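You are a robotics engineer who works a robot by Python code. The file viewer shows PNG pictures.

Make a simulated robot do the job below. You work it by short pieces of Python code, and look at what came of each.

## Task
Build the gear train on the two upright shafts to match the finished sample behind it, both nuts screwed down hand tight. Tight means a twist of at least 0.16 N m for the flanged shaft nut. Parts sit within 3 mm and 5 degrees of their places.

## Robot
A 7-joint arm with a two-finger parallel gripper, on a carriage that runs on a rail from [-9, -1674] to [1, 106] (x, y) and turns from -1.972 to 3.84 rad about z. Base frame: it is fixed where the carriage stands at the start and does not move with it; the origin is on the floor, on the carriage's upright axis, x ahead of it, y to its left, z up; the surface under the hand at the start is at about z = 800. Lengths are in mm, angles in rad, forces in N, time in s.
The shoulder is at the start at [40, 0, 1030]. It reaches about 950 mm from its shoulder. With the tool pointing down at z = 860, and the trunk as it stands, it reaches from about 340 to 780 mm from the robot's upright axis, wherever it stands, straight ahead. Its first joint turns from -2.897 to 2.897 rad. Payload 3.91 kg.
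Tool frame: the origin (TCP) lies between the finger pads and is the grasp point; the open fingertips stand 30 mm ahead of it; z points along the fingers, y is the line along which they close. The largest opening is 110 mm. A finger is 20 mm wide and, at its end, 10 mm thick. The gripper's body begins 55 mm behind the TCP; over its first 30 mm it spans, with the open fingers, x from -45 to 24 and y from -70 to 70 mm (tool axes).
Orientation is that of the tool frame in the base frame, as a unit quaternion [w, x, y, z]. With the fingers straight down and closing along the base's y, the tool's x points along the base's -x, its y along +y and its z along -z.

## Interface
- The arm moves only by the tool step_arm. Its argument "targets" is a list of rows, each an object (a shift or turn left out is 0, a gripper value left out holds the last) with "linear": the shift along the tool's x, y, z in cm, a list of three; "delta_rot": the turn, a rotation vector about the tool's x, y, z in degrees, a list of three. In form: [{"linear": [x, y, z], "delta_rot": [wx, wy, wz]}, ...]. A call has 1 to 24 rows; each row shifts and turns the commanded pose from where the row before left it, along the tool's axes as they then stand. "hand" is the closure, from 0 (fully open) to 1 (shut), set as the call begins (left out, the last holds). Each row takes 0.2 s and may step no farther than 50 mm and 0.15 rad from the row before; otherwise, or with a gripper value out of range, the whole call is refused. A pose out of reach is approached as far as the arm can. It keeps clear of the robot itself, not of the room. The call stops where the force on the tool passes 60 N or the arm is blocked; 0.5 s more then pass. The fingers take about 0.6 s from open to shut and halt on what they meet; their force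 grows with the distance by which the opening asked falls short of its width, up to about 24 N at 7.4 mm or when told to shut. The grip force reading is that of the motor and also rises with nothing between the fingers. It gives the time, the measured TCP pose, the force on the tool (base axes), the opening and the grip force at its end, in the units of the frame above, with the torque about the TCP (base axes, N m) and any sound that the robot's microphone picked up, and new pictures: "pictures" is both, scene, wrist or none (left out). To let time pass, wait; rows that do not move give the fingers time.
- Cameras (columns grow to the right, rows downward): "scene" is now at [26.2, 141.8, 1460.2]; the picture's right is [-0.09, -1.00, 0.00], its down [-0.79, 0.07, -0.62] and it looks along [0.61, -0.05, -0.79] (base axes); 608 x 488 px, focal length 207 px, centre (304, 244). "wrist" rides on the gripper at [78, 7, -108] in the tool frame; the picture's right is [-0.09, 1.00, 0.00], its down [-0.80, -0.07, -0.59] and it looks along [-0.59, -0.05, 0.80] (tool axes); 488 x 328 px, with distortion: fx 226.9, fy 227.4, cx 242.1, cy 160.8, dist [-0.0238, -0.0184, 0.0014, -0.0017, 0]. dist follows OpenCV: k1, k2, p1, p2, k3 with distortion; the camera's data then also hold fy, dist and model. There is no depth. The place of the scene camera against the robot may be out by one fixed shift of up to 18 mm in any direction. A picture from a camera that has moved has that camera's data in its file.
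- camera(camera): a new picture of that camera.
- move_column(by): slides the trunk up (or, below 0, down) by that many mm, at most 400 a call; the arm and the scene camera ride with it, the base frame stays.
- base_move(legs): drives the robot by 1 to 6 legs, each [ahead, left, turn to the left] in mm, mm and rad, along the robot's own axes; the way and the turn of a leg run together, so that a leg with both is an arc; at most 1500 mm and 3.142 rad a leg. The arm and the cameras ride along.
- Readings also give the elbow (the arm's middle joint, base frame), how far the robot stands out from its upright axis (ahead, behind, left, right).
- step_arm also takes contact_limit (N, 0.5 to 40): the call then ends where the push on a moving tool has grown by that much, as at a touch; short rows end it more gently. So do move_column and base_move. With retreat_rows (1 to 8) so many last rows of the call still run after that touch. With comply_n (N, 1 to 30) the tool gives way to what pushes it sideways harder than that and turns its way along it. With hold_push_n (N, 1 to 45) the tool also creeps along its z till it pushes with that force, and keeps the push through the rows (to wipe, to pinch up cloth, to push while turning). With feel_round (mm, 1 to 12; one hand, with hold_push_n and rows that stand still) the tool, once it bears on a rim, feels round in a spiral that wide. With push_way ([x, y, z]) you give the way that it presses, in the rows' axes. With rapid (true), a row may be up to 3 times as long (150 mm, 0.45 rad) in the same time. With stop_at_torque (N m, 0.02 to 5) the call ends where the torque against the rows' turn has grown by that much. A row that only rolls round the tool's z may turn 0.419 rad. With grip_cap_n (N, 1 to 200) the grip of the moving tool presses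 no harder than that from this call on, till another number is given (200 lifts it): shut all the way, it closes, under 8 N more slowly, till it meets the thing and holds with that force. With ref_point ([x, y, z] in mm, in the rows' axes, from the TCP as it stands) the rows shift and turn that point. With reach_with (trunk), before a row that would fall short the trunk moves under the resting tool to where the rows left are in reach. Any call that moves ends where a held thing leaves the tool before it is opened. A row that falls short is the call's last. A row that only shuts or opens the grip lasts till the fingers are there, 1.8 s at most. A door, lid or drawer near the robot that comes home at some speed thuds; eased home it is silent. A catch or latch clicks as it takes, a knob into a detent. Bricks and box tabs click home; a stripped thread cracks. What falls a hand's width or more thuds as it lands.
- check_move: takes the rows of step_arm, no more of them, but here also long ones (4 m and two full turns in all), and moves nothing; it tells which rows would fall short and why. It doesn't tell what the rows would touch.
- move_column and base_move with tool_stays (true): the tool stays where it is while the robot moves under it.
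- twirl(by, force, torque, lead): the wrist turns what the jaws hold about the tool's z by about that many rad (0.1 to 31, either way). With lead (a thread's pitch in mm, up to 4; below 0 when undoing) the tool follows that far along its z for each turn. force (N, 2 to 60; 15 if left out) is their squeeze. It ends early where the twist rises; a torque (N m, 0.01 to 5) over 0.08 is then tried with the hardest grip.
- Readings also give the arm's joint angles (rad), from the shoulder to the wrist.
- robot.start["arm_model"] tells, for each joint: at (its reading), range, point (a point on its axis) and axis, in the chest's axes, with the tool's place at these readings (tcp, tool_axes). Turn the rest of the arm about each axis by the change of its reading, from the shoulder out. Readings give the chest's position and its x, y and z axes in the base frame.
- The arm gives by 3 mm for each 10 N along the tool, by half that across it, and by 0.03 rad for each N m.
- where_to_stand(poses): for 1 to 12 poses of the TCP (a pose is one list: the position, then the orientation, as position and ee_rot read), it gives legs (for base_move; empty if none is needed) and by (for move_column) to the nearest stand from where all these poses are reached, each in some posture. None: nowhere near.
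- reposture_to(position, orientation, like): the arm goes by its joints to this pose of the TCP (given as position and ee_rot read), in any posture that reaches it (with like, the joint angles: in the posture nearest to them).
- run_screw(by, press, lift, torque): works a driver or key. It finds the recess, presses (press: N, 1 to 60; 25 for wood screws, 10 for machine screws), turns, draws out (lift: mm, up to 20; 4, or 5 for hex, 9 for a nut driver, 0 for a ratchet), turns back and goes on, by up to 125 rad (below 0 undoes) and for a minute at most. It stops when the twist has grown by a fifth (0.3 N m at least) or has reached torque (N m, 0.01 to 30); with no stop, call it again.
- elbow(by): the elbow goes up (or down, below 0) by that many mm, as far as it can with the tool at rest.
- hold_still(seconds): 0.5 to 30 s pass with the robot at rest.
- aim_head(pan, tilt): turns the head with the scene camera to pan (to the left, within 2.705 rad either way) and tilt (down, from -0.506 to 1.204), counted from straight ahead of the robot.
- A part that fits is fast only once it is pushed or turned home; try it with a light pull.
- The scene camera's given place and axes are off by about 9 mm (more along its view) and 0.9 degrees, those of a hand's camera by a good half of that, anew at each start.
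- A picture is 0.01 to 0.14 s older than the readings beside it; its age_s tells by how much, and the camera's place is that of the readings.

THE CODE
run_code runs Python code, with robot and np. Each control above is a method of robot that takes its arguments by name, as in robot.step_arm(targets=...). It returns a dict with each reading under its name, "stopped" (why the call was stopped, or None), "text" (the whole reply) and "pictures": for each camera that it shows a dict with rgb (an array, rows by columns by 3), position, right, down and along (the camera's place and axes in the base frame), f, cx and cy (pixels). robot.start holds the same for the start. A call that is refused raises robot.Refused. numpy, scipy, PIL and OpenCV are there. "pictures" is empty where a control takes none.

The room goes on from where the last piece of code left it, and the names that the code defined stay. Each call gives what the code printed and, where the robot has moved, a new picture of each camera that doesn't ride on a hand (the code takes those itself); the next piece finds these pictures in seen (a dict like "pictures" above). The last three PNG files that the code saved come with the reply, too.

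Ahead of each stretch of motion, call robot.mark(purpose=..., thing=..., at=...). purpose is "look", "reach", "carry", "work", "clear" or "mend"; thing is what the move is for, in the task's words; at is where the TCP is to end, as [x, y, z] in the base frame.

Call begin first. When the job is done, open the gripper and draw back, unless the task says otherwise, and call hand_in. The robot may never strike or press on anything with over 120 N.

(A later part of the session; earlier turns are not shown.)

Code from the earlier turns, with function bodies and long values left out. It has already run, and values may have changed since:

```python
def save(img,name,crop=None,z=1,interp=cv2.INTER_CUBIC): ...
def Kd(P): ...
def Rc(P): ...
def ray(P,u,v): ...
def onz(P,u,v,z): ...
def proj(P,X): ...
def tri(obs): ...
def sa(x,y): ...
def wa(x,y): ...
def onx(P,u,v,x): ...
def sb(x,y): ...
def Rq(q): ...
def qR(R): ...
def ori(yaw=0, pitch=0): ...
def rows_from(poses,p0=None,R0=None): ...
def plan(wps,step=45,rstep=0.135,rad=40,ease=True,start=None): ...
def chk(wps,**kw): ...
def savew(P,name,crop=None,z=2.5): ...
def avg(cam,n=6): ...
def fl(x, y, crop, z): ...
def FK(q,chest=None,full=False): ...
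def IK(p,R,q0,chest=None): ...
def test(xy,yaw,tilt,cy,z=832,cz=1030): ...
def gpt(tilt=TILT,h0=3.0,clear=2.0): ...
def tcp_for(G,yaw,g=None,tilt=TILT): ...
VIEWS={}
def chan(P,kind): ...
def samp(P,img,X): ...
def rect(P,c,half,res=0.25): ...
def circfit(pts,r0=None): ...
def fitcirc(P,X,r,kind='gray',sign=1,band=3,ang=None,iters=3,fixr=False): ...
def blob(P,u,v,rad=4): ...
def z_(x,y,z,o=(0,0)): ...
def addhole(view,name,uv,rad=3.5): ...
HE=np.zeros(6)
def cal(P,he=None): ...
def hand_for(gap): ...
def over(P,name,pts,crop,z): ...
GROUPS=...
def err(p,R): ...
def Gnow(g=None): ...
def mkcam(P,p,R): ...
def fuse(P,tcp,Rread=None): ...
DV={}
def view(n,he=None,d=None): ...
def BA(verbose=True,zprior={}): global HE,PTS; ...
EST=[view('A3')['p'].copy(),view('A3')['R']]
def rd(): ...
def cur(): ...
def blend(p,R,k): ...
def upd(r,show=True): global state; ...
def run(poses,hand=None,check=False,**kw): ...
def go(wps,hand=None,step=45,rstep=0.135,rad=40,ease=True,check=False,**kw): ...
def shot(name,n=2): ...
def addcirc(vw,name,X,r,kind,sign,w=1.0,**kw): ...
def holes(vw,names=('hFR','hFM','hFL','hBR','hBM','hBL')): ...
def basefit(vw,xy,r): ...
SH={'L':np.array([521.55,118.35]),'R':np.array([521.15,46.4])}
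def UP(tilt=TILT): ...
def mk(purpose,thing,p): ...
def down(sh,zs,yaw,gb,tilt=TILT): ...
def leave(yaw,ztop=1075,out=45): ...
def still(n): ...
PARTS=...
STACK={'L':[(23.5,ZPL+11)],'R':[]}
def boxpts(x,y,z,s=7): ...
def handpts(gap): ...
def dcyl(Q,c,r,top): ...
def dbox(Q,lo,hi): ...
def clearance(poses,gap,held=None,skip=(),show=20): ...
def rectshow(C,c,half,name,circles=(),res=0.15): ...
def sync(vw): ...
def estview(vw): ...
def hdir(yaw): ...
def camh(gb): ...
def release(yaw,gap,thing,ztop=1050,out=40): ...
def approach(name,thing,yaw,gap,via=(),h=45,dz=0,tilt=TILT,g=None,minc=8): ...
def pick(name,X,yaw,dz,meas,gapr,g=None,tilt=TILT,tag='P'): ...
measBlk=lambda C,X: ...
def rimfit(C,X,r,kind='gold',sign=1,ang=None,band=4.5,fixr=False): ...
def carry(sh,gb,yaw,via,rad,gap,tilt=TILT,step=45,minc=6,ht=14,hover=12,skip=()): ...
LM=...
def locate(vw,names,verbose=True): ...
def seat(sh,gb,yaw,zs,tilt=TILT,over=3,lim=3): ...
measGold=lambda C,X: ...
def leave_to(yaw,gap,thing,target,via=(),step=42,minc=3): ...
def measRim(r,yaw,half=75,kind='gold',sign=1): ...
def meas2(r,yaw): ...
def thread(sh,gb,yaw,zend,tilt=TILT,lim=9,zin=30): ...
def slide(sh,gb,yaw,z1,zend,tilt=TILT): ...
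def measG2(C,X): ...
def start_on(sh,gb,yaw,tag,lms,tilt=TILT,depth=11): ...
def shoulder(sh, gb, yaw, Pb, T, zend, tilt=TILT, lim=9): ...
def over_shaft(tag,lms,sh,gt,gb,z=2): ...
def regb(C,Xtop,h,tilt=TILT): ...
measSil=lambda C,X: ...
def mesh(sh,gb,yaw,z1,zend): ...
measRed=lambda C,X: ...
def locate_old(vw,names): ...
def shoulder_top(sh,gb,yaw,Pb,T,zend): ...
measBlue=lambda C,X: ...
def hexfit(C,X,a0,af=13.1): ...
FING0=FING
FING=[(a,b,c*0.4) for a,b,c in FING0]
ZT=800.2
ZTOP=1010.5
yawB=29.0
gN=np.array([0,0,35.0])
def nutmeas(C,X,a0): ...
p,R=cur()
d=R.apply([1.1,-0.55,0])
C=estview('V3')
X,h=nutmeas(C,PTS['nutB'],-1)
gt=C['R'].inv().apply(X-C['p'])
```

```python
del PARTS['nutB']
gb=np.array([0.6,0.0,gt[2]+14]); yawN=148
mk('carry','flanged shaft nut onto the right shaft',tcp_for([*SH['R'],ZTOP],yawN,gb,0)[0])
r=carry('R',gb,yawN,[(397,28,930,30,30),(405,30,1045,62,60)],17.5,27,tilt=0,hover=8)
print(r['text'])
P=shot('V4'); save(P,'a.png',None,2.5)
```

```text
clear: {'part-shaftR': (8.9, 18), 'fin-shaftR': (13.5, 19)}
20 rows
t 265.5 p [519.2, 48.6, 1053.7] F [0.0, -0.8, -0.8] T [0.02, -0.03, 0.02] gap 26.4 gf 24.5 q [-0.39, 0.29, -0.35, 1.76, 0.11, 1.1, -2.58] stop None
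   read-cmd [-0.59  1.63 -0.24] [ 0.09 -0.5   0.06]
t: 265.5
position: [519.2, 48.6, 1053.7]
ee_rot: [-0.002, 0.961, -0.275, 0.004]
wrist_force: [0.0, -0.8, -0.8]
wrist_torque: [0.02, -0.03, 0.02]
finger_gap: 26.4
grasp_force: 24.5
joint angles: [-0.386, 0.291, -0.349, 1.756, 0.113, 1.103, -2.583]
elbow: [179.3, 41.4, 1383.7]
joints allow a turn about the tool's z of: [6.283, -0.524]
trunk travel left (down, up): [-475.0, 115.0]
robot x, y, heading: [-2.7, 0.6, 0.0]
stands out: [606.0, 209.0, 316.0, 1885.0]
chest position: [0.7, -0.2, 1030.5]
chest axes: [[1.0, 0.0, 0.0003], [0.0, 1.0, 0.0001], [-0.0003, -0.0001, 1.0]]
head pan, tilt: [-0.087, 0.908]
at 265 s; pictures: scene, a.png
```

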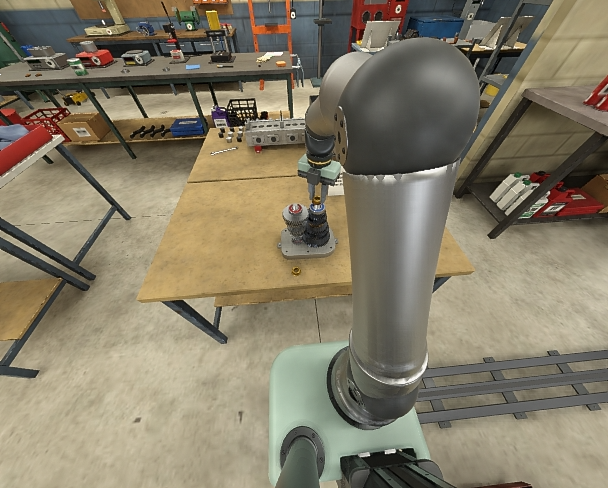

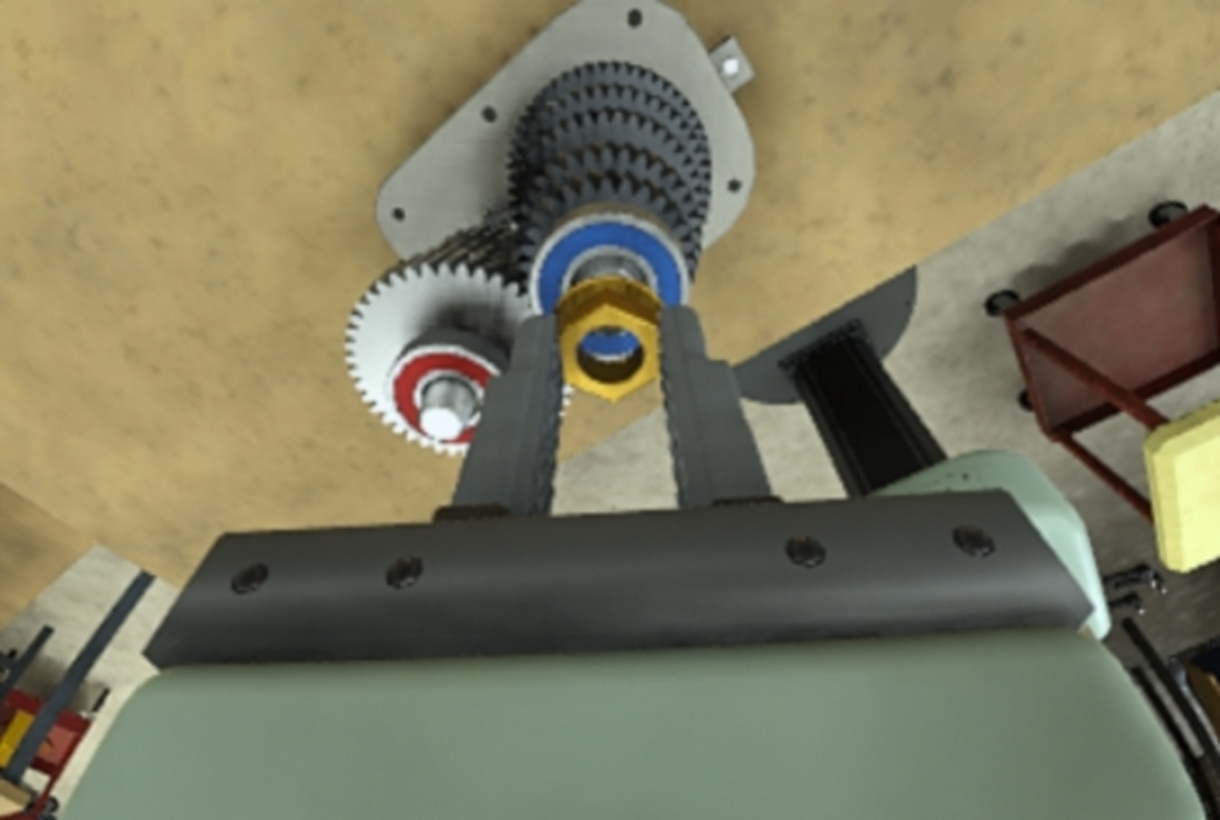

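```python
LM['topL']=(7.1,'gray',-1,1.8); LM['topR']=(7.1,'gray',-1,1.8)
C=locate('V4',['hBR','hBM','hBL','hFR','topL'])
X,h=nutmeas(C,C['p']+C['R'].apply(gt),yawN+90); print('in tool',C['R'].inv().apply(X-C['p']))
print('tcp',C['p'],'nut bottom',C['p']+C['R'].apply(gb),'shaft',SH['R'],'tilt',np.degrees((C['R']*ori(yawN,0).inv()).as_rotvec()))
for z in (993,995.5,998): print(z,fitcirc(C,[*SH['R'],z],22.85,'blue',-1,band=2.5,ang=np.arange(yawN+180-85,yawN+180+85,3)),fitcirc(C,[*SH['L'],z],20.35,'red',-1,band=2.5,ang=np.arange(yawN+180-30,yawN+180+130,3)))
print('tipL',fitcirc(C,[*SH['L'],ZTOP],7.1,'gray',-1,band=1.5))
```

```text
locate [-0.5  -0.18  0.26  0.65 -5.37  1.59] {'hBR': [-0.0, 0.0], 'hBM': [-0.2, -0.1], 'hBL': [0.1, -0.0], 'hFR': [-0.0, 0.0], 'topL': [0.1, 0.1]}
   bore [ 519.12   46.8  1032.71] 9.19 0.1 hex [519.42  46.63 237.3   13.14]
in tool [ 0.5   0.17 21.44]
tcp [ 518.56   47.18 1054.15] nut bottom [ 519.44   46.92 1018.72] shaft [520.3   46.65] tilt [ 0.1  -0.6   0.11]
993 (array([519.15,  47.1 , 993.  ]), np.float64(23.29846640004903), np.float64(0.08071787700941613)) (array([519.19, 120.98, 993.  ]), np.float64(20.70495281501591), np.float64(0.09480154402353058))
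995.5 (array([520.1 ,  46.41, 995.5 ]), np.float64(22.956943305891723), np.float64(0.013010845894733336)) (array([520.12, 119.21, 995.5 ]), np.float64(20.412117767926464), np.float64(0.08466313937267778))
998 (array([521.03,  45.71, 998.  ]), np.float64(22.61969519616204), np.float64(0.009691538160815583)) (array([521.06, 117.44, 998.  ]), np.float64(20.113006018904002), np.float64(0.08567134574503399))
tipL (array([ 520.78,  118.5 , 1010.5 ]), np.float64(7.1346276869223155), np.float64(0.1911709662733725))
at 265 s; pictures: none, as the robot has not moved
```

```python
zs=[ZTOP+5.5,ZTOP+3]+list(np.arange(ZTOP+1.5,ZTOP-6,-1.5))
r=run(down('R',zs,yawN,gb,0),contact_limit=3)
shot('V5'); C=locate('V5',['hBM','hBL','hFR','topL'])
X,h=nutmeas(C,C['p']+C['R'].apply(gt),yawN+90); print('in tool',C['R'].inv().apply(X-C['p']))
print('tcp',C['p'],'nut bottom',C['p']+C['R'].apply(gb),'shaft',SH['R'],'tilt',np.degrees((C['R']*ori(yawN,0).inv()).as_rotvec()))
save(VIEWS['V5'],'a.png',(150,70,320,200),7)
```

```text
t 267.4 p [520.2, 45.7, 1041.9] F [0.3, 1.1, -0.2] T [0.04, -0.03, 0.04] gap 26.4 gf 23.9 q [-0.38, 0.31, -0.34, 1.76, 0.12, 1.09, -2.6] stop None
   read-cmd [ 0.41 -1.27  0.46] [0.17 0.19 0.06]
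locate [-0.25  0.08  0.28 -0.17 -0.03  1.12] {'hBM': [-0.0, 0.0], 'hBL': [0.0, 0.0], 'hFR': [0.0, -0.0], 'topL': [-0.0, 0.0]}
   bore [ 519.94   45.66 1020.55] 9.29 0.11 hex [520.12  45.63 236.47  13.22]
in tool [ 0.65  0.25 21.44]
tcp [ 519.55   46.17 1041.99] nut bottom [ 520.     45.92 1006.55] shaft [520.3   46.65] tilt [0.11 0.1  0.09]
at 267 s; pictures: scene, a.png
```

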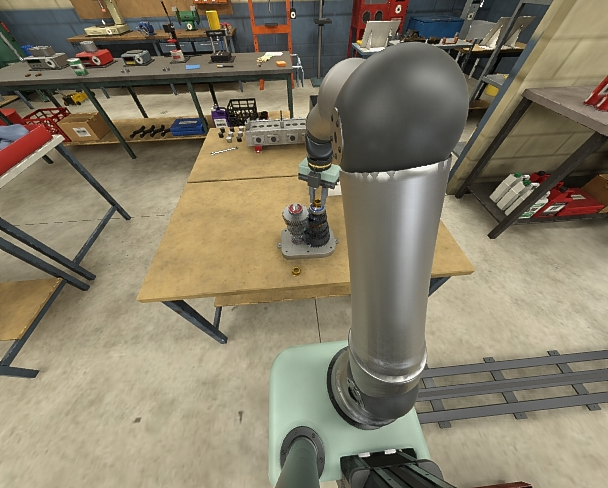

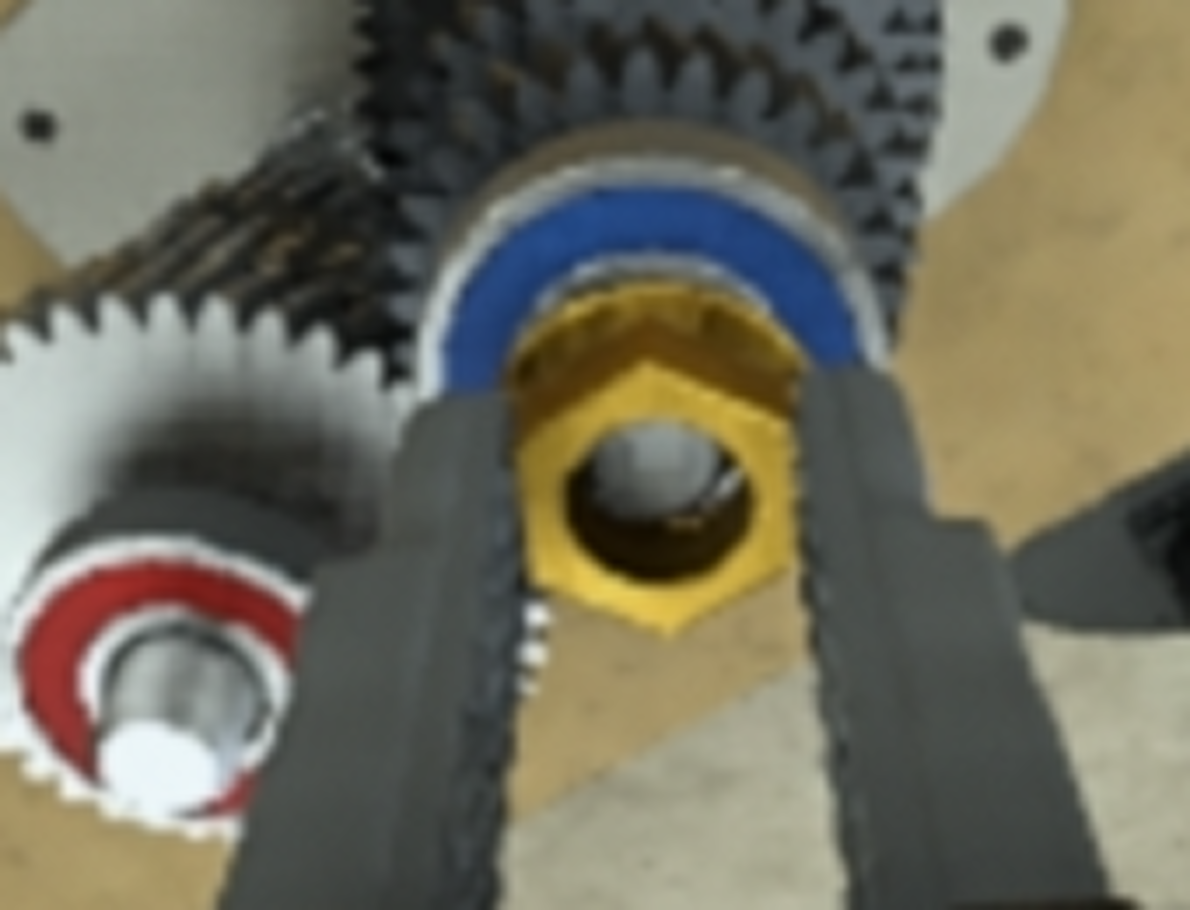

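```python
z0=(cur()[0]+cur()[1].apply(gb))[2]
r=run(down('R',np.arange(z0-1,z0-9.1,-1.0),yawN,gb,0),contact_limit=3)
shot('V6'); C=locate('V6',['hBM','hBL','hFR','topL'])
X,h=nutmeas(C,C['p']+C['R'].apply(gt),yawN+90); print('in tool',C['R'].inv().apply(X-C['p']))
print('tcp',C['p'],'nut bottom',C['p']+C['R'].apply(gb),'shaft',SH['R'],'tilt',np.degrees((C['R']*ori(yawN,0).inv()).as_rotvec()))
save(VIEWS['V6'],'a.png',(150,70,320,200),7)
```

```text
t 268.7 p [520.1, 47.2, 1039.3] F [0.3, 0.0, -0.1] T [-0.03, -0.04, 0.01] gap 26.4 gf 23.9 q [-0.38, 0.32, -0.34, 1.76, 0.11, 1.08, -2.59] stop stopped in row 4: the force on the tool changed by as much as was asked; the commanded pose now lies on the row's line, as far along as the tool got
  >> ["stopped in row 4: the force on the tool changed by as much as was asked; the commanded pose now lies on the row's line, as far along as the tool got"]
   read-cmd [0.31 0.23 6.31] [-0.22  0.06 -0.05]
locate [ 0.04 -0.27  0.41 -1.4   0.39  2.2 ] {'hBM': [-0.1, -0.1], 'hBL': [0.1, 0.1], 'hFR': [0.0, -0.0], 'topL': [-0.0, 0.0]}
   bore [ 520.94   45.95 1018.21] 9.31 0.11 hex [521.06  45.99 237.85  13.11]
in tool [ 0.99  0.24 21.44]
tcp [ 520.27   46.8  1039.65] nut bottom [ 520.71   46.29 1004.21] shaft [520.3   46.65] tilt [-0.32  0.11  0.12]
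at 269 s; pictures: scene, a.png
```

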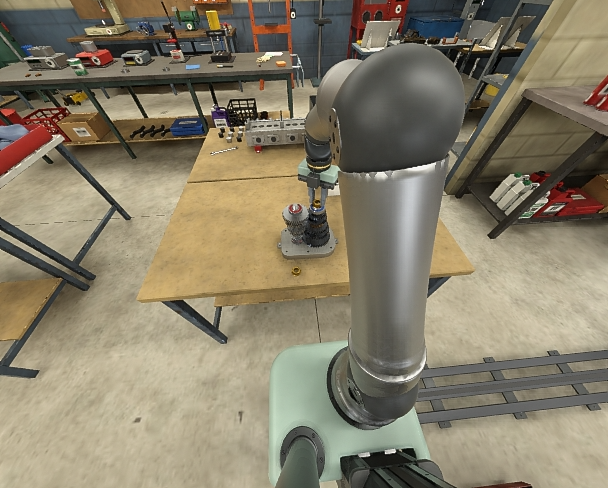

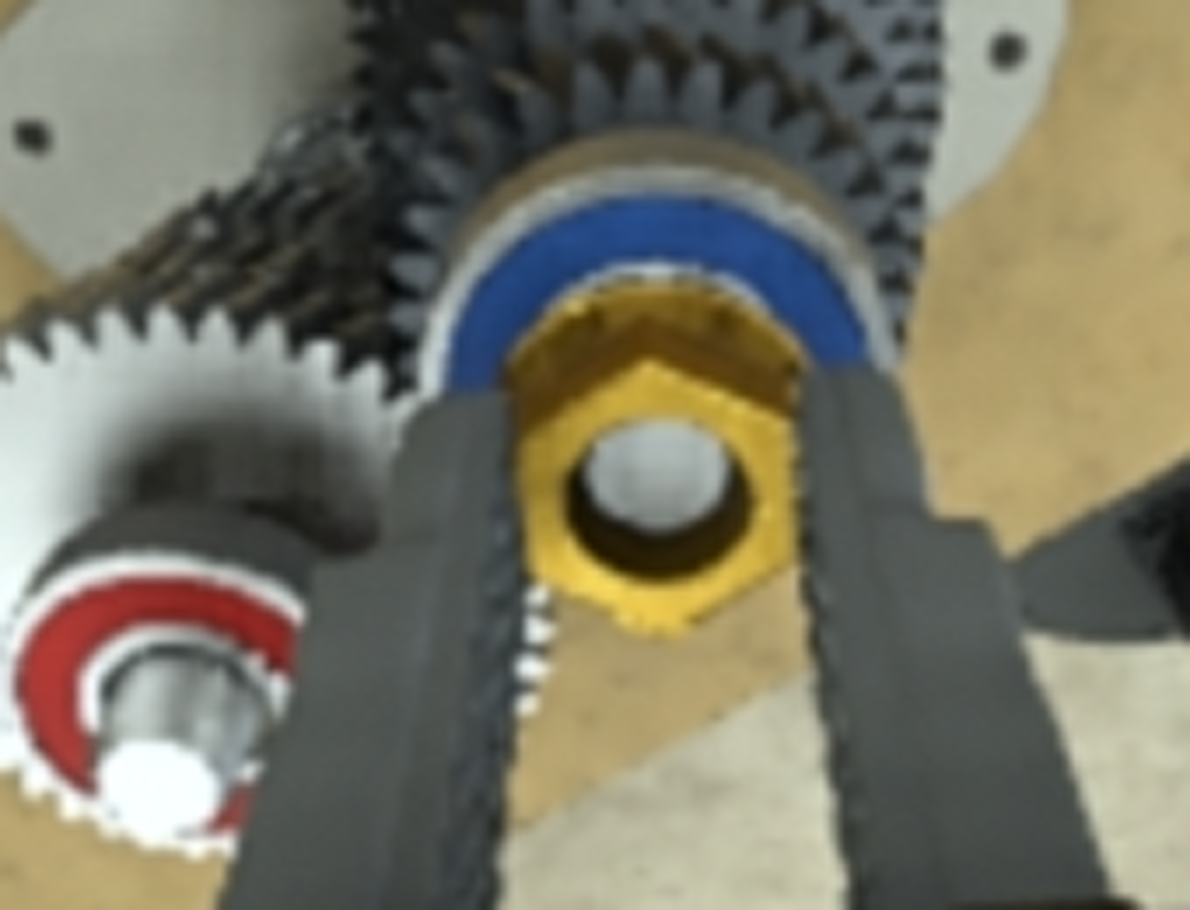

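```python
mk('work','screw down the nut on the right shaft',[*SH['R'],996+35.4])
zb=C['p'][2]
def roll(degs,**kw):
    r=upd(robot.step_arm(targets=[{'linear':[0,0,0],'delta_rot':[0,0,float(d)]} for d in degs],**kw)); EST[0],EST[1]=rd(); return r
def yawnow():
    x=rd()[1].apply([-1,0,0]); return np.degrees(np.arctan2(x[1],x[0]))
r=roll([10]+[22]*12+[12],hold_push_n=4,stop_at_torque=0.3)
print(r['text'],yawnow())
shot('V7'); save(VIEWS['V7'],'a.png',None,2.5)
```

```text
t 272.2 p [522.2, 46.7, 1038.2] F [4.0, 1.8, 1.9] T [0.23, -0.05, 0.01] gap 26.4 gf 23.8 q [-0.97, 0.57, -1.2, 1.77, 0.57, 1.21, 2.02] stop None
t: 272.2
position: [522.2, 46.7, 1038.2]
ee_rot: [-0.001, 0.934, 0.357, 0.0]
wrist_force: [4.0, 1.8, 1.9]
wrist_torque: [0.23, -0.05, 0.01]
finger_gap: 26.4
grasp_force: 23.8
joint angles: [-0.972, 0.571, -1.197, 1.77, 0.571, 1.206, 2.023]
elbow: [189.8, 159.6, 1340.3]
joints allow a turn about the tool's z of: [1.396, -5.585]
trunk travel left (down, up): [-475.0, 115.0]
robot x, y, heading: [-2.7, 0.6, 0.0]
stands out: [609.0, 209.0, 316.0, 1885.0]
chest position: [1.2, 0.0, 1030.5]
chest axes: [[1.0, 0.0, -0.0002], [0.0, 1.0, -0.0001], [0.0002, 0.0001, 1.0]]
head pan, tilt: [-0.087, 0.908] -138.16362825110576
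at 272 s; pictures: scene, a.png
```

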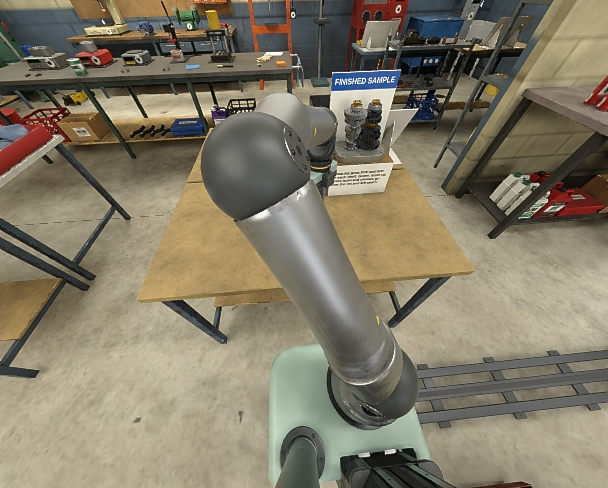

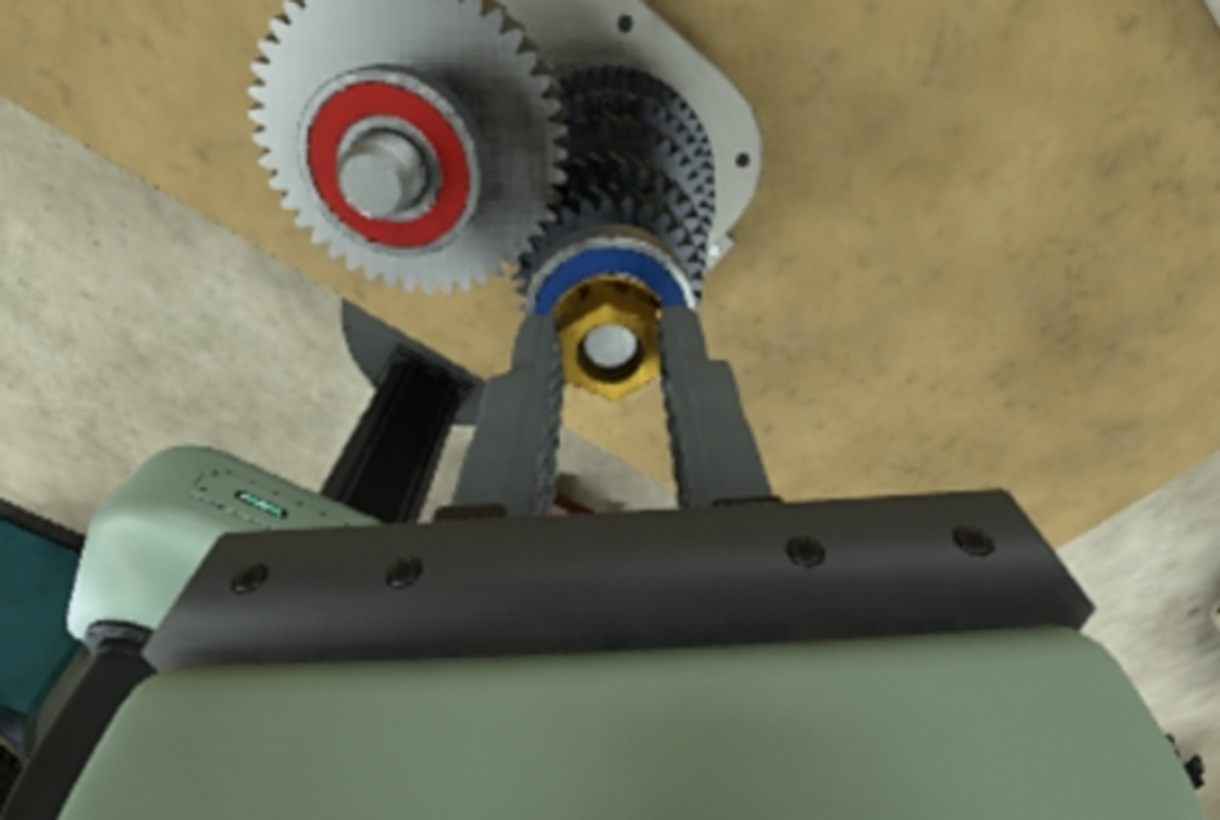

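```python
C=locate('V7',['hBM','hBR','topL']); print('tcp',C['p'],'dz',C['p'][2]-zb,'tilt',np.degrees((C['R']*ori(yawnow(),0).inv()).as_rotvec()))
def tipdepth(vw):
    # height of the shaft's end against the nut's top, both on one axis, from the picture alone
    Cv=view(vw); top=Cv['p']+Cv['R'].apply(gt); X1,rr,e=fitcirc(Cv,top,9.2,'R',1,band=1.5)
    xdir=Cv['R'].apply([-1,0,0]); a=np.degrees(np.arctan2(xdir[1],xdir[0]))
    T,r2,e2=fitcirc(Cv,[X1[0],X1[1],ZTOP],7.1,'B',-1,band=2,ang=np.arange(a-100,a+100,4),fixr=True)
    off=(T-X1)[:2]@xdir[:2]; print(vw,'nut top',X1,'tip',T,'offset along view',round(off,2),round(e2,2))
for v in ('V6','V7'): tipdepth(v)
save(np.hstack([VIEWS[n]['rgb'][85:170,205:285] for n in ('V6','V7')]),'a.png',None,8)
```

```text
locate [-1.14 -0.16  0.21  0.33  0.47 -0.62] {'hBM': [0.0, -0.0], 'hBR': [-0.1, 0.0], 'topL': [-0.0, 0.0]}
tcp [ 520.55   46.45 1038.38] dz -1.2739718924526642 tilt [ 0.12  0.06 -0.06]
V6 nut top [ 520.94   45.96 1018.21] tip [ 520.24   46.55 1010.5 ] offset along view 0.91 0.09
V7 nut top [ 521.35   46.98 1016.94] tip [ 520.59   46.34 1010.5 ] offset along view 0.99 0.11
at 272 s; pictures: a.png
```

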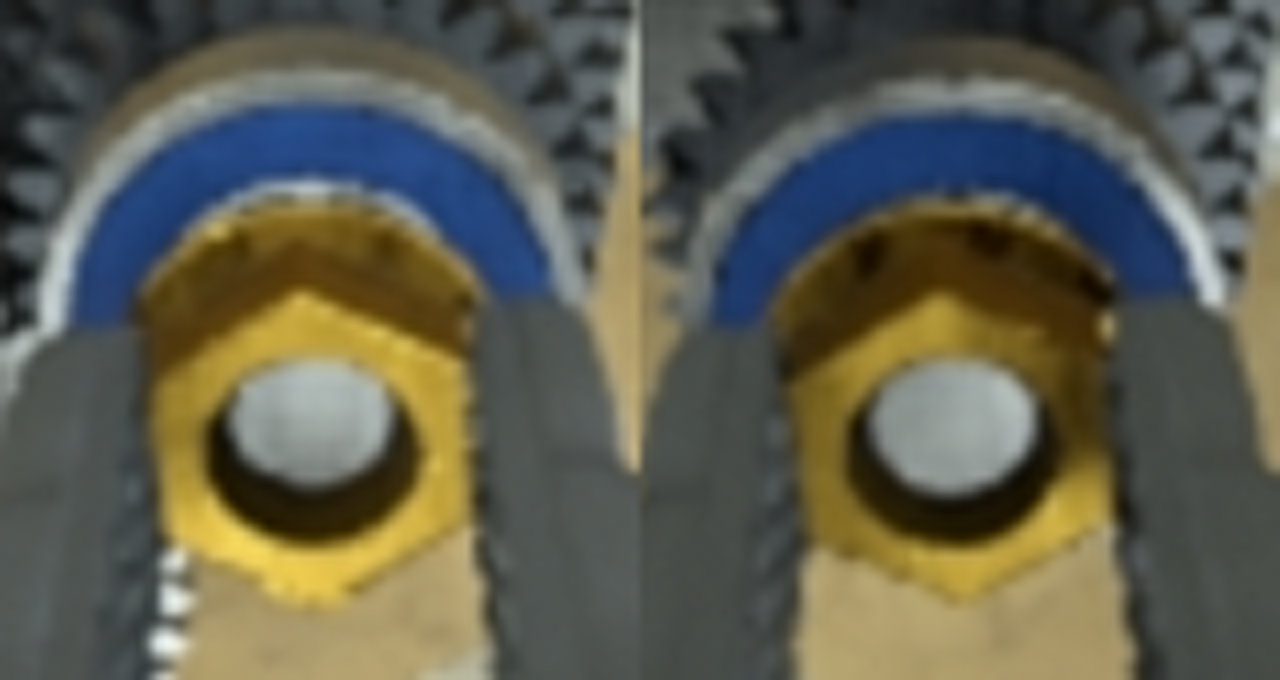

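```python
r=upd(robot.twirl(by=31,force=15,torque=0.3,lead=1.5)); EST[0],EST[1]=rd()
print(r['text'],yawnow())
shot('V8'); save(VIEWS['V8'],'a.png',None,2.5)
```

```text
t 337.5 p [520.0, 46.5, 1032.9] F [-0.5, 0.0, -0.5] T [0.01, -0.01, -0.03] gap 41.4 gf 0.1 q [-1.01, 0.64, -1.28, 1.78, 0.65, 1.24, 3.01] stop None
  >> ['mean force: [-0.01, 0.14, 0.1]', 'fingers rolled: 19.897', 'strokes: 7']
t: 337.5
position: [520.0, 46.5, 1032.9]
ee_rot: [0.001, 0.987, -0.16, -0.001]
wrist_force: [-0.5, 0.0, -0.5]
mean force: [-0.01, 0.14, 0.1]
wrist_torque: [0.01, -0.01, -0.03]
finger_gap: 41.4
grasp_force: 0.1
joint angles: [-1.009, 0.642, -1.283, 1.777, 0.653, 1.239, 3.007]
elbow: [196.4, 178.7, 1324.4]
trunk travel left (down, up): [-475.0, 115.0]
robot x, y, heading: [-2.7, 0.6, 0.0]
stands out: [619.0, 209.0, 316.0, 1885.0]
chest position: [1.0, -0.1, 1029.9]
chest axes: [[1.0, 0.0, 0.0], [0.0, 1.0, 0.0], [0.0, 0.0, 1.0]]
head pan, tilt: [-0.087, 0.908]
fingers rolled: 19.897
strokes: 7 161.58395314439343
at 338 s; pictures: scene, a.png
```

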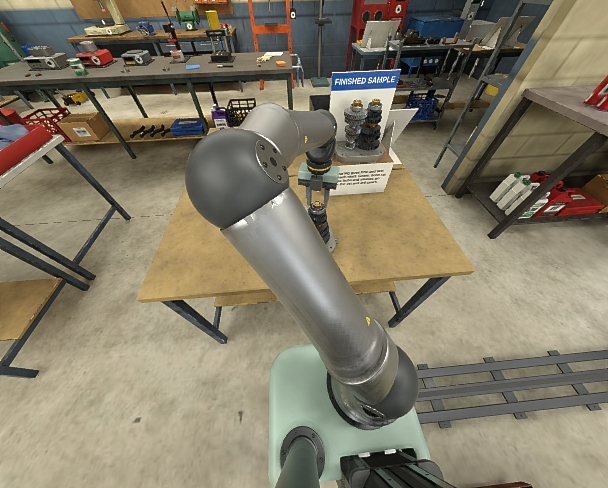

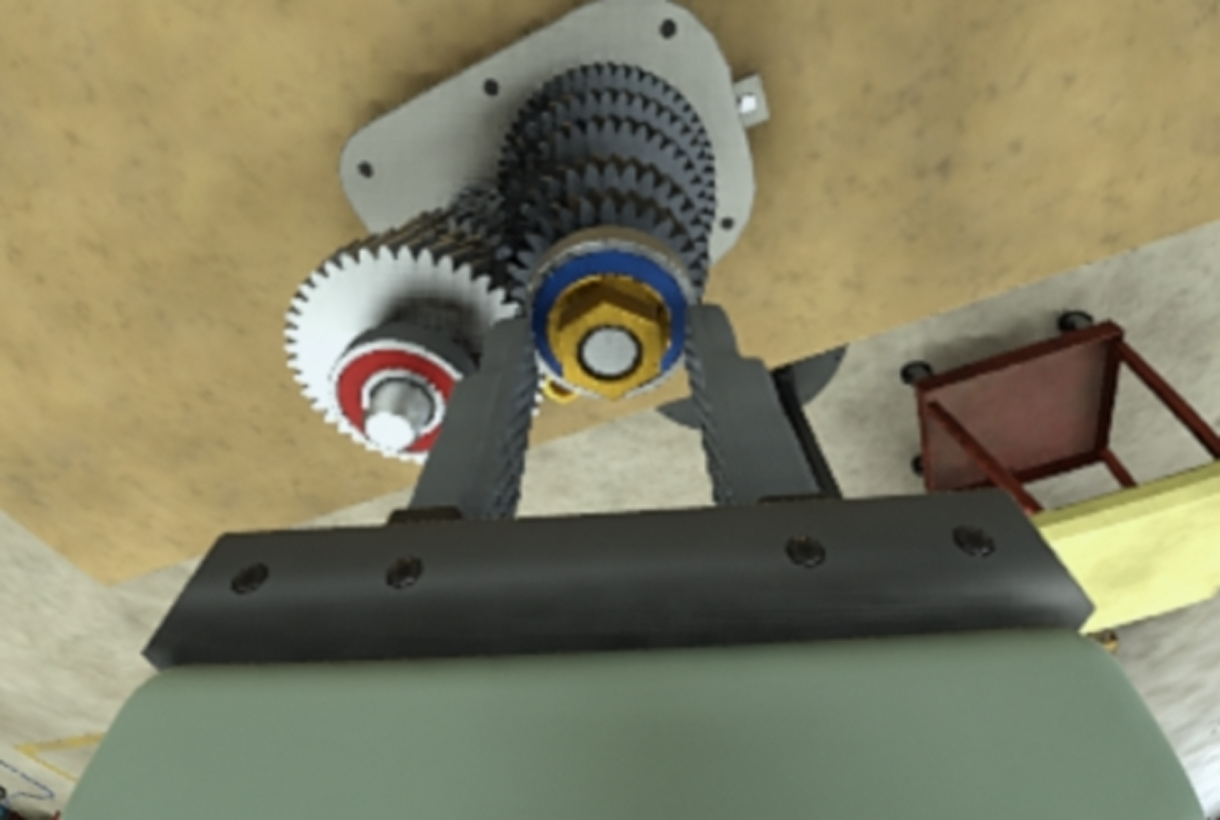

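```python
C=locate('V8',['hBM','hBL','hFR','topL']); print('tcp',C['p']); tipdepth('V8')
r=upd(robot.twirl(by=12,force=15,torque=0.3,lead=1.5)); EST[0],EST[1]=rd()
print(r['text'],yawnow())
shot('V9'); save(VIEWS['V9'],'a.png',None,2.5)
```

```text
locate [-0.74  0.41  0.25  0.1   0.18  0.1 ] {'hBM': [-0.1, -0.1], 'hBL': [0.1, 0.0], 'hFR': [-0.0, 0.1], 'topL': [0.0, 0.0]}
tcp [ 519.37   46.96 1032.99]
V8 nut top [ 520.38   46.44 1011.55] tip [ 519.98   46.63 1010.5 ] offset along view 0.44 0.1
t 355.4 p [520.1, 47.1, 1031.4] F [-0.6, -0.3, 0.6] T [0.03, 0.0, -0.01] gap 41.8 gf 0.1 q [-0.57, 0.35, -0.58, 1.78, 0.22, 1.08, 0.5] stop the twist at the wrist rose to the torque asked for
  >> ['mean force: [0.05, 0.1, 0.12]', 'fingers rolled: 0.017', 'strokes: 2', 'stopped: the twist at the wrist rose to the torque asked for']
t: 355.4
position: [520.1, 47.1, 1031.4]
ee_rot: [-0.002, 0.292, 0.957, -0.003]
wrist_force: [-0.6, -0.3, 0.6]
mean force: [0.05, 0.1, 0.12]
wrist_torque: [0.03, 0.0, -0.01]
finger_gap: 41.8
grasp_force: 0.1
joint angles: [-0.569, 0.354, -0.581, 1.775, 0.215, 1.08, 0.503]
elbow: [186.7, 66.5, 1375.2]
trunk travel left (down, up): [-475.0, 115.0]
robot x, y, heading: [-2.7, 0.6, 0.0]
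stands out: [572.0, 209.0, 316.0, 1885.0]
chest position: [1.0, -0.1, 1029.9]
chest axes: [[1.0, 0.0, 0.0], [0.0, 1.0, 0.0], [0.0, 0.0, 1.0]]
head pan, tilt: [-0.087, 0.908]
fingers rolled: 0.017
strokes: 2
stopped: the twist at the wrist rose to the torque asked for -33.93641958960307
at 355 s; pictures: scene, a.png
```

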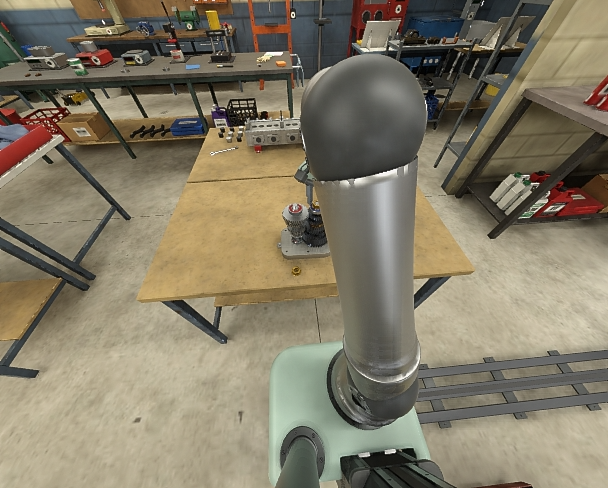

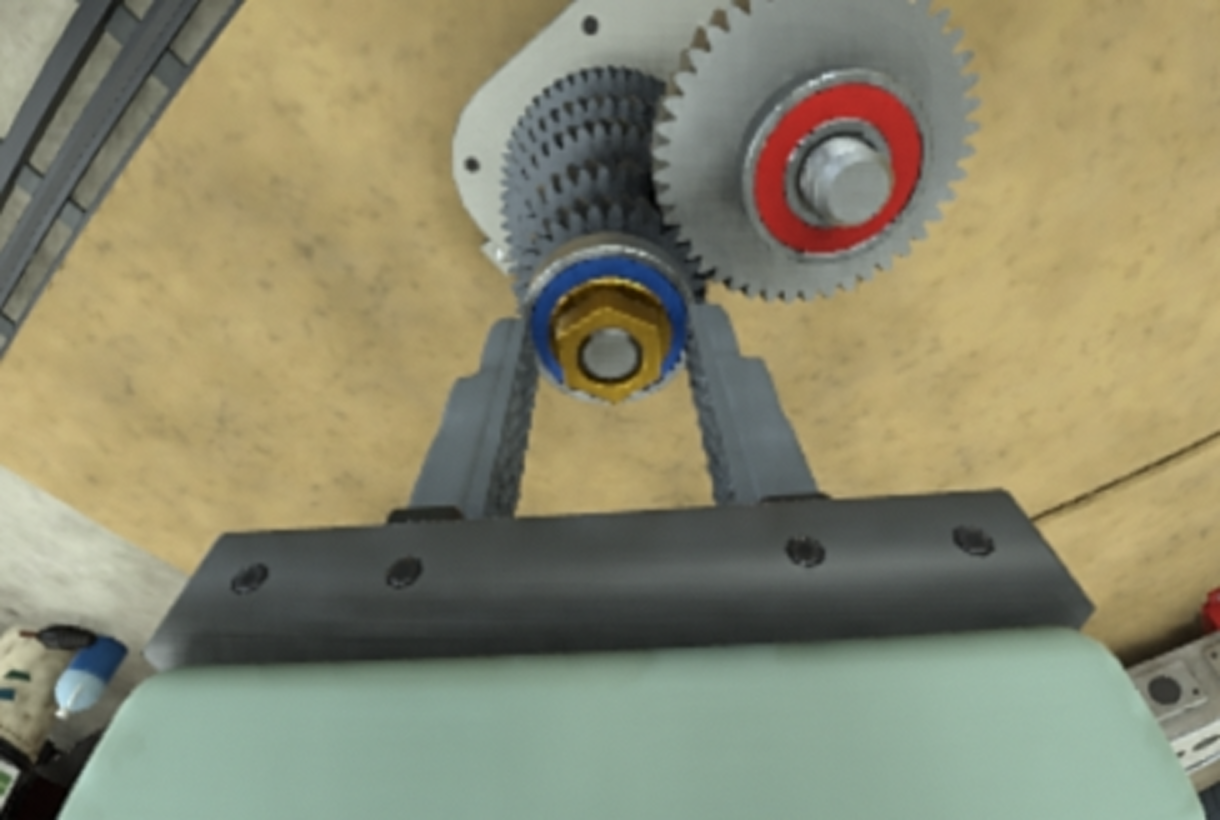

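```python
C=locate('V9',['hFM','hFR','topL']); print('tcp',C['p'],'tilt',np.degrees((C['R']*ori(yawnow(),0).inv()).as_rotvec()))
def nutcheck(vw,sh,kind,rring):
    Cv=view(vw); xdir=Cv['R'].apply([-1,0,0]); a=np.degrees(np.arctan2(xdir[1],xdir[0]))
    T,_,e=fitcirc(Cv,[*SH[sh],ZTOP],7.1,'B',-1,band=1.5,fixr=True)
    def height(fn,z0):
        o=[(fn(z)[0]-T)[:2]@xdir[:2] for z in (z0-2,z0+2)]; return z0-2-o[0]*4/(o[1]-o[0])
    zt=height(lambda z: fitcirc(Cv,[*T[:2],z],9.2,'gold',1,band=2),1010.5)
    zb_=height(lambda z: fitcirc(Cv,[*T[:2],z],rring,kind,-1,band=2.5,ang=np.arange(a+180-80,a+180+80,3),fixr=True),996)
    h=hexfit(Cv,[*T[:2],zt],a+90)
    print(vw,'tip',T,'nut top z',round(zt,2),'bearing top z',round(zb_,2),'diff',round(zt-zb_,2),'hex',h,'yaw',round(a,1))
for v in ('V8','V9'): nutcheck(v,'R','blue',22.85)
save(np.hstack([VIEWS[n]['rgb'][85:170,205:285] for n in ('V8','V9')]),'a.png',None,8)
```

```text
locate [ 0.35 -0.32 -0.21  2.6  -1.78  1.5 ] {'hFM': [0.1, -0.2], 'hFR': [0.0, 0.2], 'topL': [-0.0, 0.0]}
tcp [ 520.3    46.47 1031.29] tilt [-0.08  0.22  0.09]
V8 tip [ 520.11   46.55 1010.5 ] nut top z 1010.98 bearing top z 995.36 diff 15.62 hex [520.41  46.18 252.19  13.2 ] yaw 161.6
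V9 tip [ 519.61   47.1  1010.5 ] nut top z 1010.92 bearing top z 998.25 diff 12.67 hex [519.48  47.34  56.47  13.38] yaw -33.8
at 355 s; pictures: a.png
```

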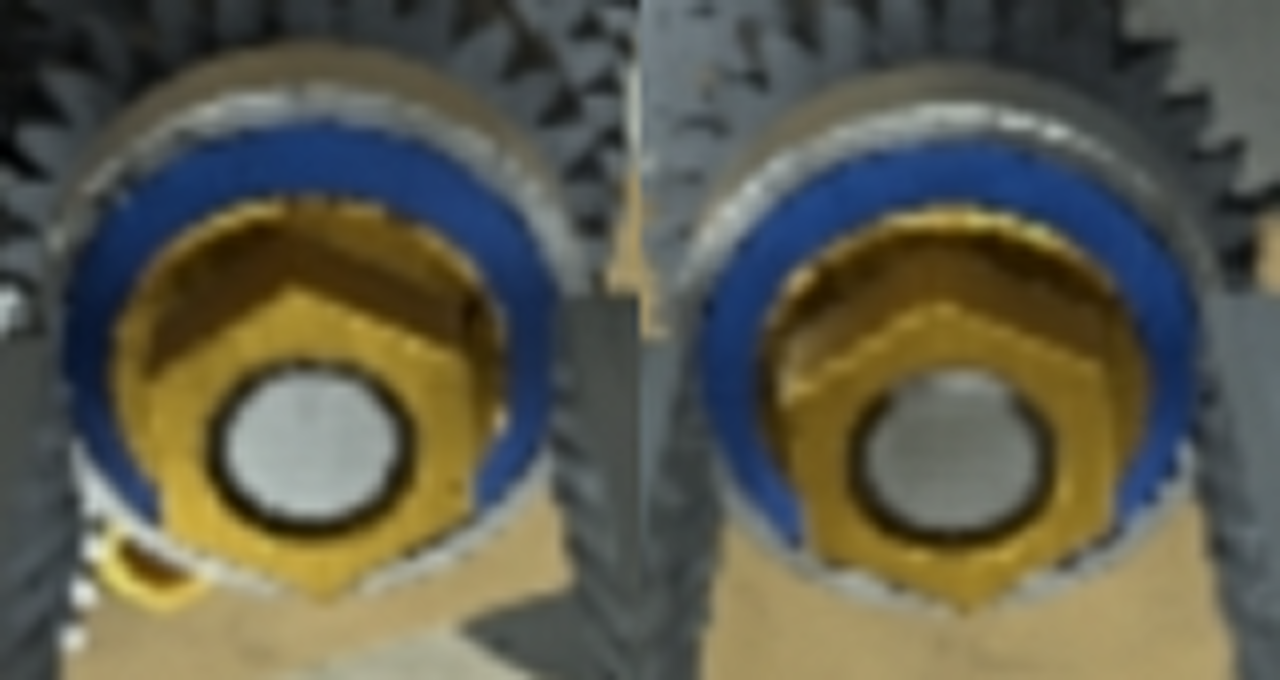

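```python
STACK['R']+=[(17.5,1011)]
PARTS['nutA'][:2]=PTS['nutA'][:2]
print(hexfit(view('V1'),PTS['nutA'],7),hexfit(view('T1'),PTS['nutA'],7))
yawA=-23.0; gN=np.array([0,0,35.0])
p,R=cur()
w=[(p+[0,0,45],R,22),(np.array([440,110,1075.]),ori(-27,0))]
poses=plan(w,step=40); b=clearance(poses,44,skip=('stackR','shaftR')); assert min(v[0] for v in b.values())>8
mk('clear','tightened nut on the right shaft',w[-1][0])
r=run(poses,hand=hand_for(48),check=True)
shot('X0'); estview('X0')
mk('reach','second flanged shaft nut',tcp_for([*PARTS['nutA'][:2],ZT],yawA,gN,0)[0])
poses=plan([(np.array([394,133,1035.]),ori(yawA,0),35),tcp_for([*PARTS['nutA'][:2],ZT+45],yawA,gN,0)]); b=clearance(poses,48); assert min(v[0] for v in b.values())>8
r=run(poses,check=True)
P=shot('X1'); save(P,'a.png',None,2); C=estview('X1'); X,h=nutmeas(C,PTS['nutA'],7)
save(VIEWS['X0'],'b.png',None,2)
```

```text
[395.33 131.32   6.34  12.96] [395.71 132.5    6.95  13.09]
clear: {}
t 356.8 p [439.8, 111.0, 1074.0] F [-0.7, -0.5, 0.2] T [-0.03, -0.02, -0.02] gap 47.7 gf 0.1 q [-0.75, 0.11, -0.52, 1.93, 0.06, 1.12, 0.68] stop None
   read-cmd [-0.2  1.  -1. ] [-0.2   0.17  0.04]
clear: {}
t 358.5 p [397.1, 133.3, 880.2] F [0.6, 0.1, 0.1] T [-0.03, 0.0, 0.0] gap 47.7 gf 0.0 q [-0.72, 0.37, -0.41, 2.26, 0.27, 0.56, 0.51] stop None
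   read-cmd [1.   0.72 0.  ] [ 0.    0.   -0.07]
   bore [395.4  132.86 814.23] 9.08 0.11 hex [394.83 133.02   6.48  13.27]
at 358 s; pictures: scene, a.png, b.png
```

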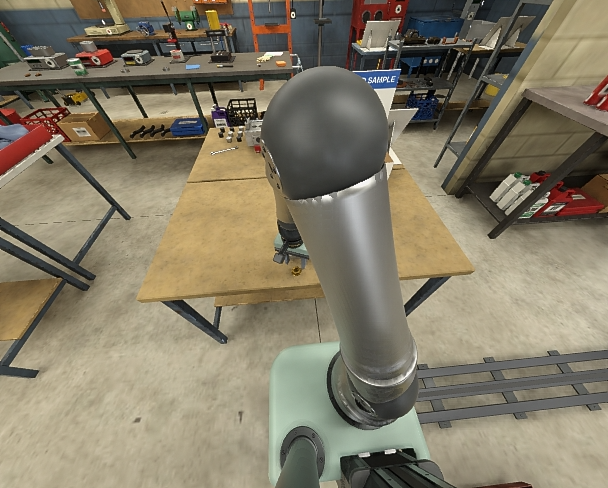

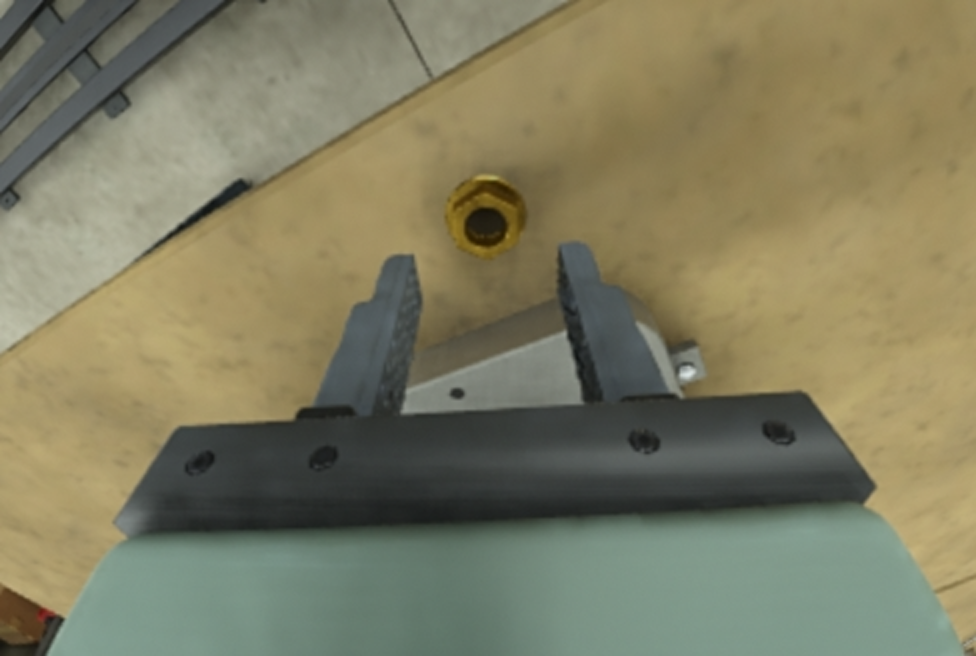

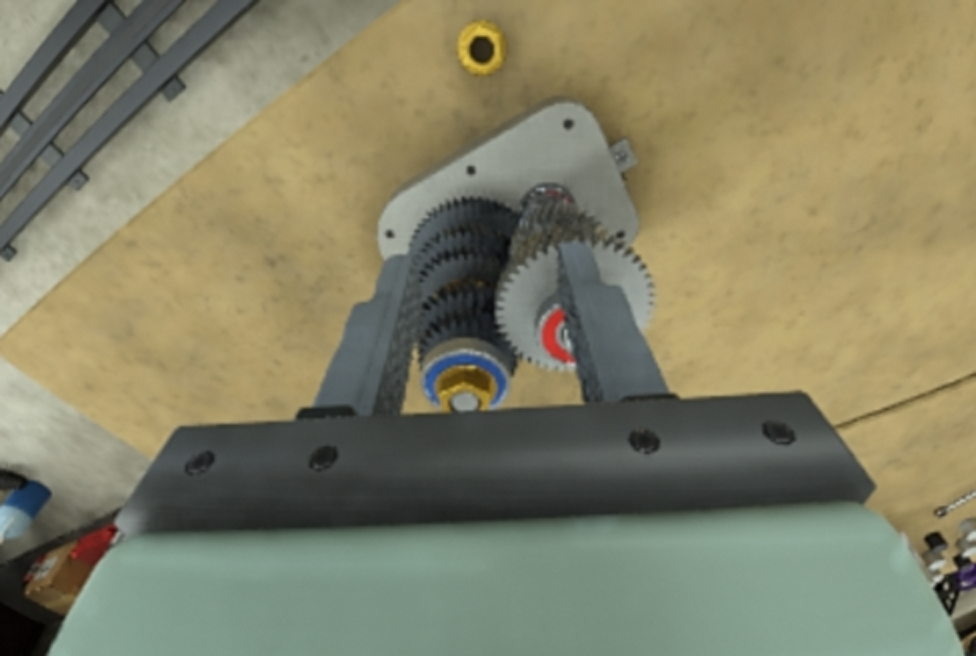

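```python
r=go([tcp_for([X[0]+0.3,X[1],ZT],yawA,gN,0)],step=18)
shot('X2'); C=estview('X2'); X,h=nutmeas(C,PTS['nutA'],7); t=C['R'].inv().apply(X-C['p']); print('tcp',C['p'],'in tool',t)
p,R=cur(); d=R.apply([t[0]-0.4,t[1]-0.15,0]); d[2]=np.clip(835.2-C['p'][2],-1,1); assert np.linalg.norm(d)<4
r=run([(p+d,R)]*3,hand=1.0)
shot('X3'); C=estview('X3'); X,h=nutmeas(C,PTS['nutA'],7); gt=C['R'].inv().apply(X-C['p']); print('tcp',C['p'],'in tool',gt)
save(VIEWS['X3'],'b.png',(170,80,320,200),6)
assert 25<r['finger_gap']<28 and abs(gt[0]-0.4)<1.5
del PARTS['nutA']
gb=np.array([gt[0]-0.6,0.0,gt[2]+14.7]); yawN=150
mk('carry','flanged shaft nut onto the left shaft',tcp_for([*SH['L'],ZTOP-7],yawN,gb,0)[0])
poses=plan([(*tcp_for([394,133,925],yawA+1,gb,0),30),(*tcp_for([402,133,1048],20,gb,0),60),(*tcp_for([495,122,1040],95,gb,0),30),tcp_for([*SH['L'],ZTOP+8],yawN,gb,0)],step=48,rstep=0.149)
b=clearance(poses,27,(gb,17.5,14,0),skip=('table',)); print(len(poses))
```

```text
t 359.6 p [396.5, 134.9, 835.1] F [0.5, 0.6, -0.7] T [0.0, -0.02, -0.01] gap 47.7 gf 0.1 q [-0.65, 0.48, -0.33, 2.28, 0.36, 0.44, 0.44] stop None
   read-cmd [ 0.8   2.04 -0.1 ] [ 0.    0.   -0.07]
   bore [396.21 133.41 814.23] 9.07 0.1 hex [395.41 133.76   6.93  13.1 ]
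tcp [395.74 133.69 835.07] in tool [-0.55 -0.07 20.84]
t 360.6 p [396.1, 132.2, 836.4] F [0.2, -1.3, -0.3] T [0.02, 0.03, 0.02] gap 26.8 gf 23.8 q [-0.65, 0.47, -0.33, 2.27, 0.35, 0.44, 0.43] stop None
  >> ['mean force: [0.04, -0.07, -0.27]']
   read-cmd [-0.42 -0.91  1.2 ] [-0.04 -0.12  0.  ]
   bore [396.45 132.59 814.23] 9.09 0.11 hex [395.83 132.97   6.96  13.27]
tcp [396.29 132.53 835.89] in tool [-0.1   0.11 21.66]
clear: {'part-shaftL': (10.9, 23), 'fin-shaftL': (14.8, 23)}
24
at 361 s; pictures: scene, b.png
```

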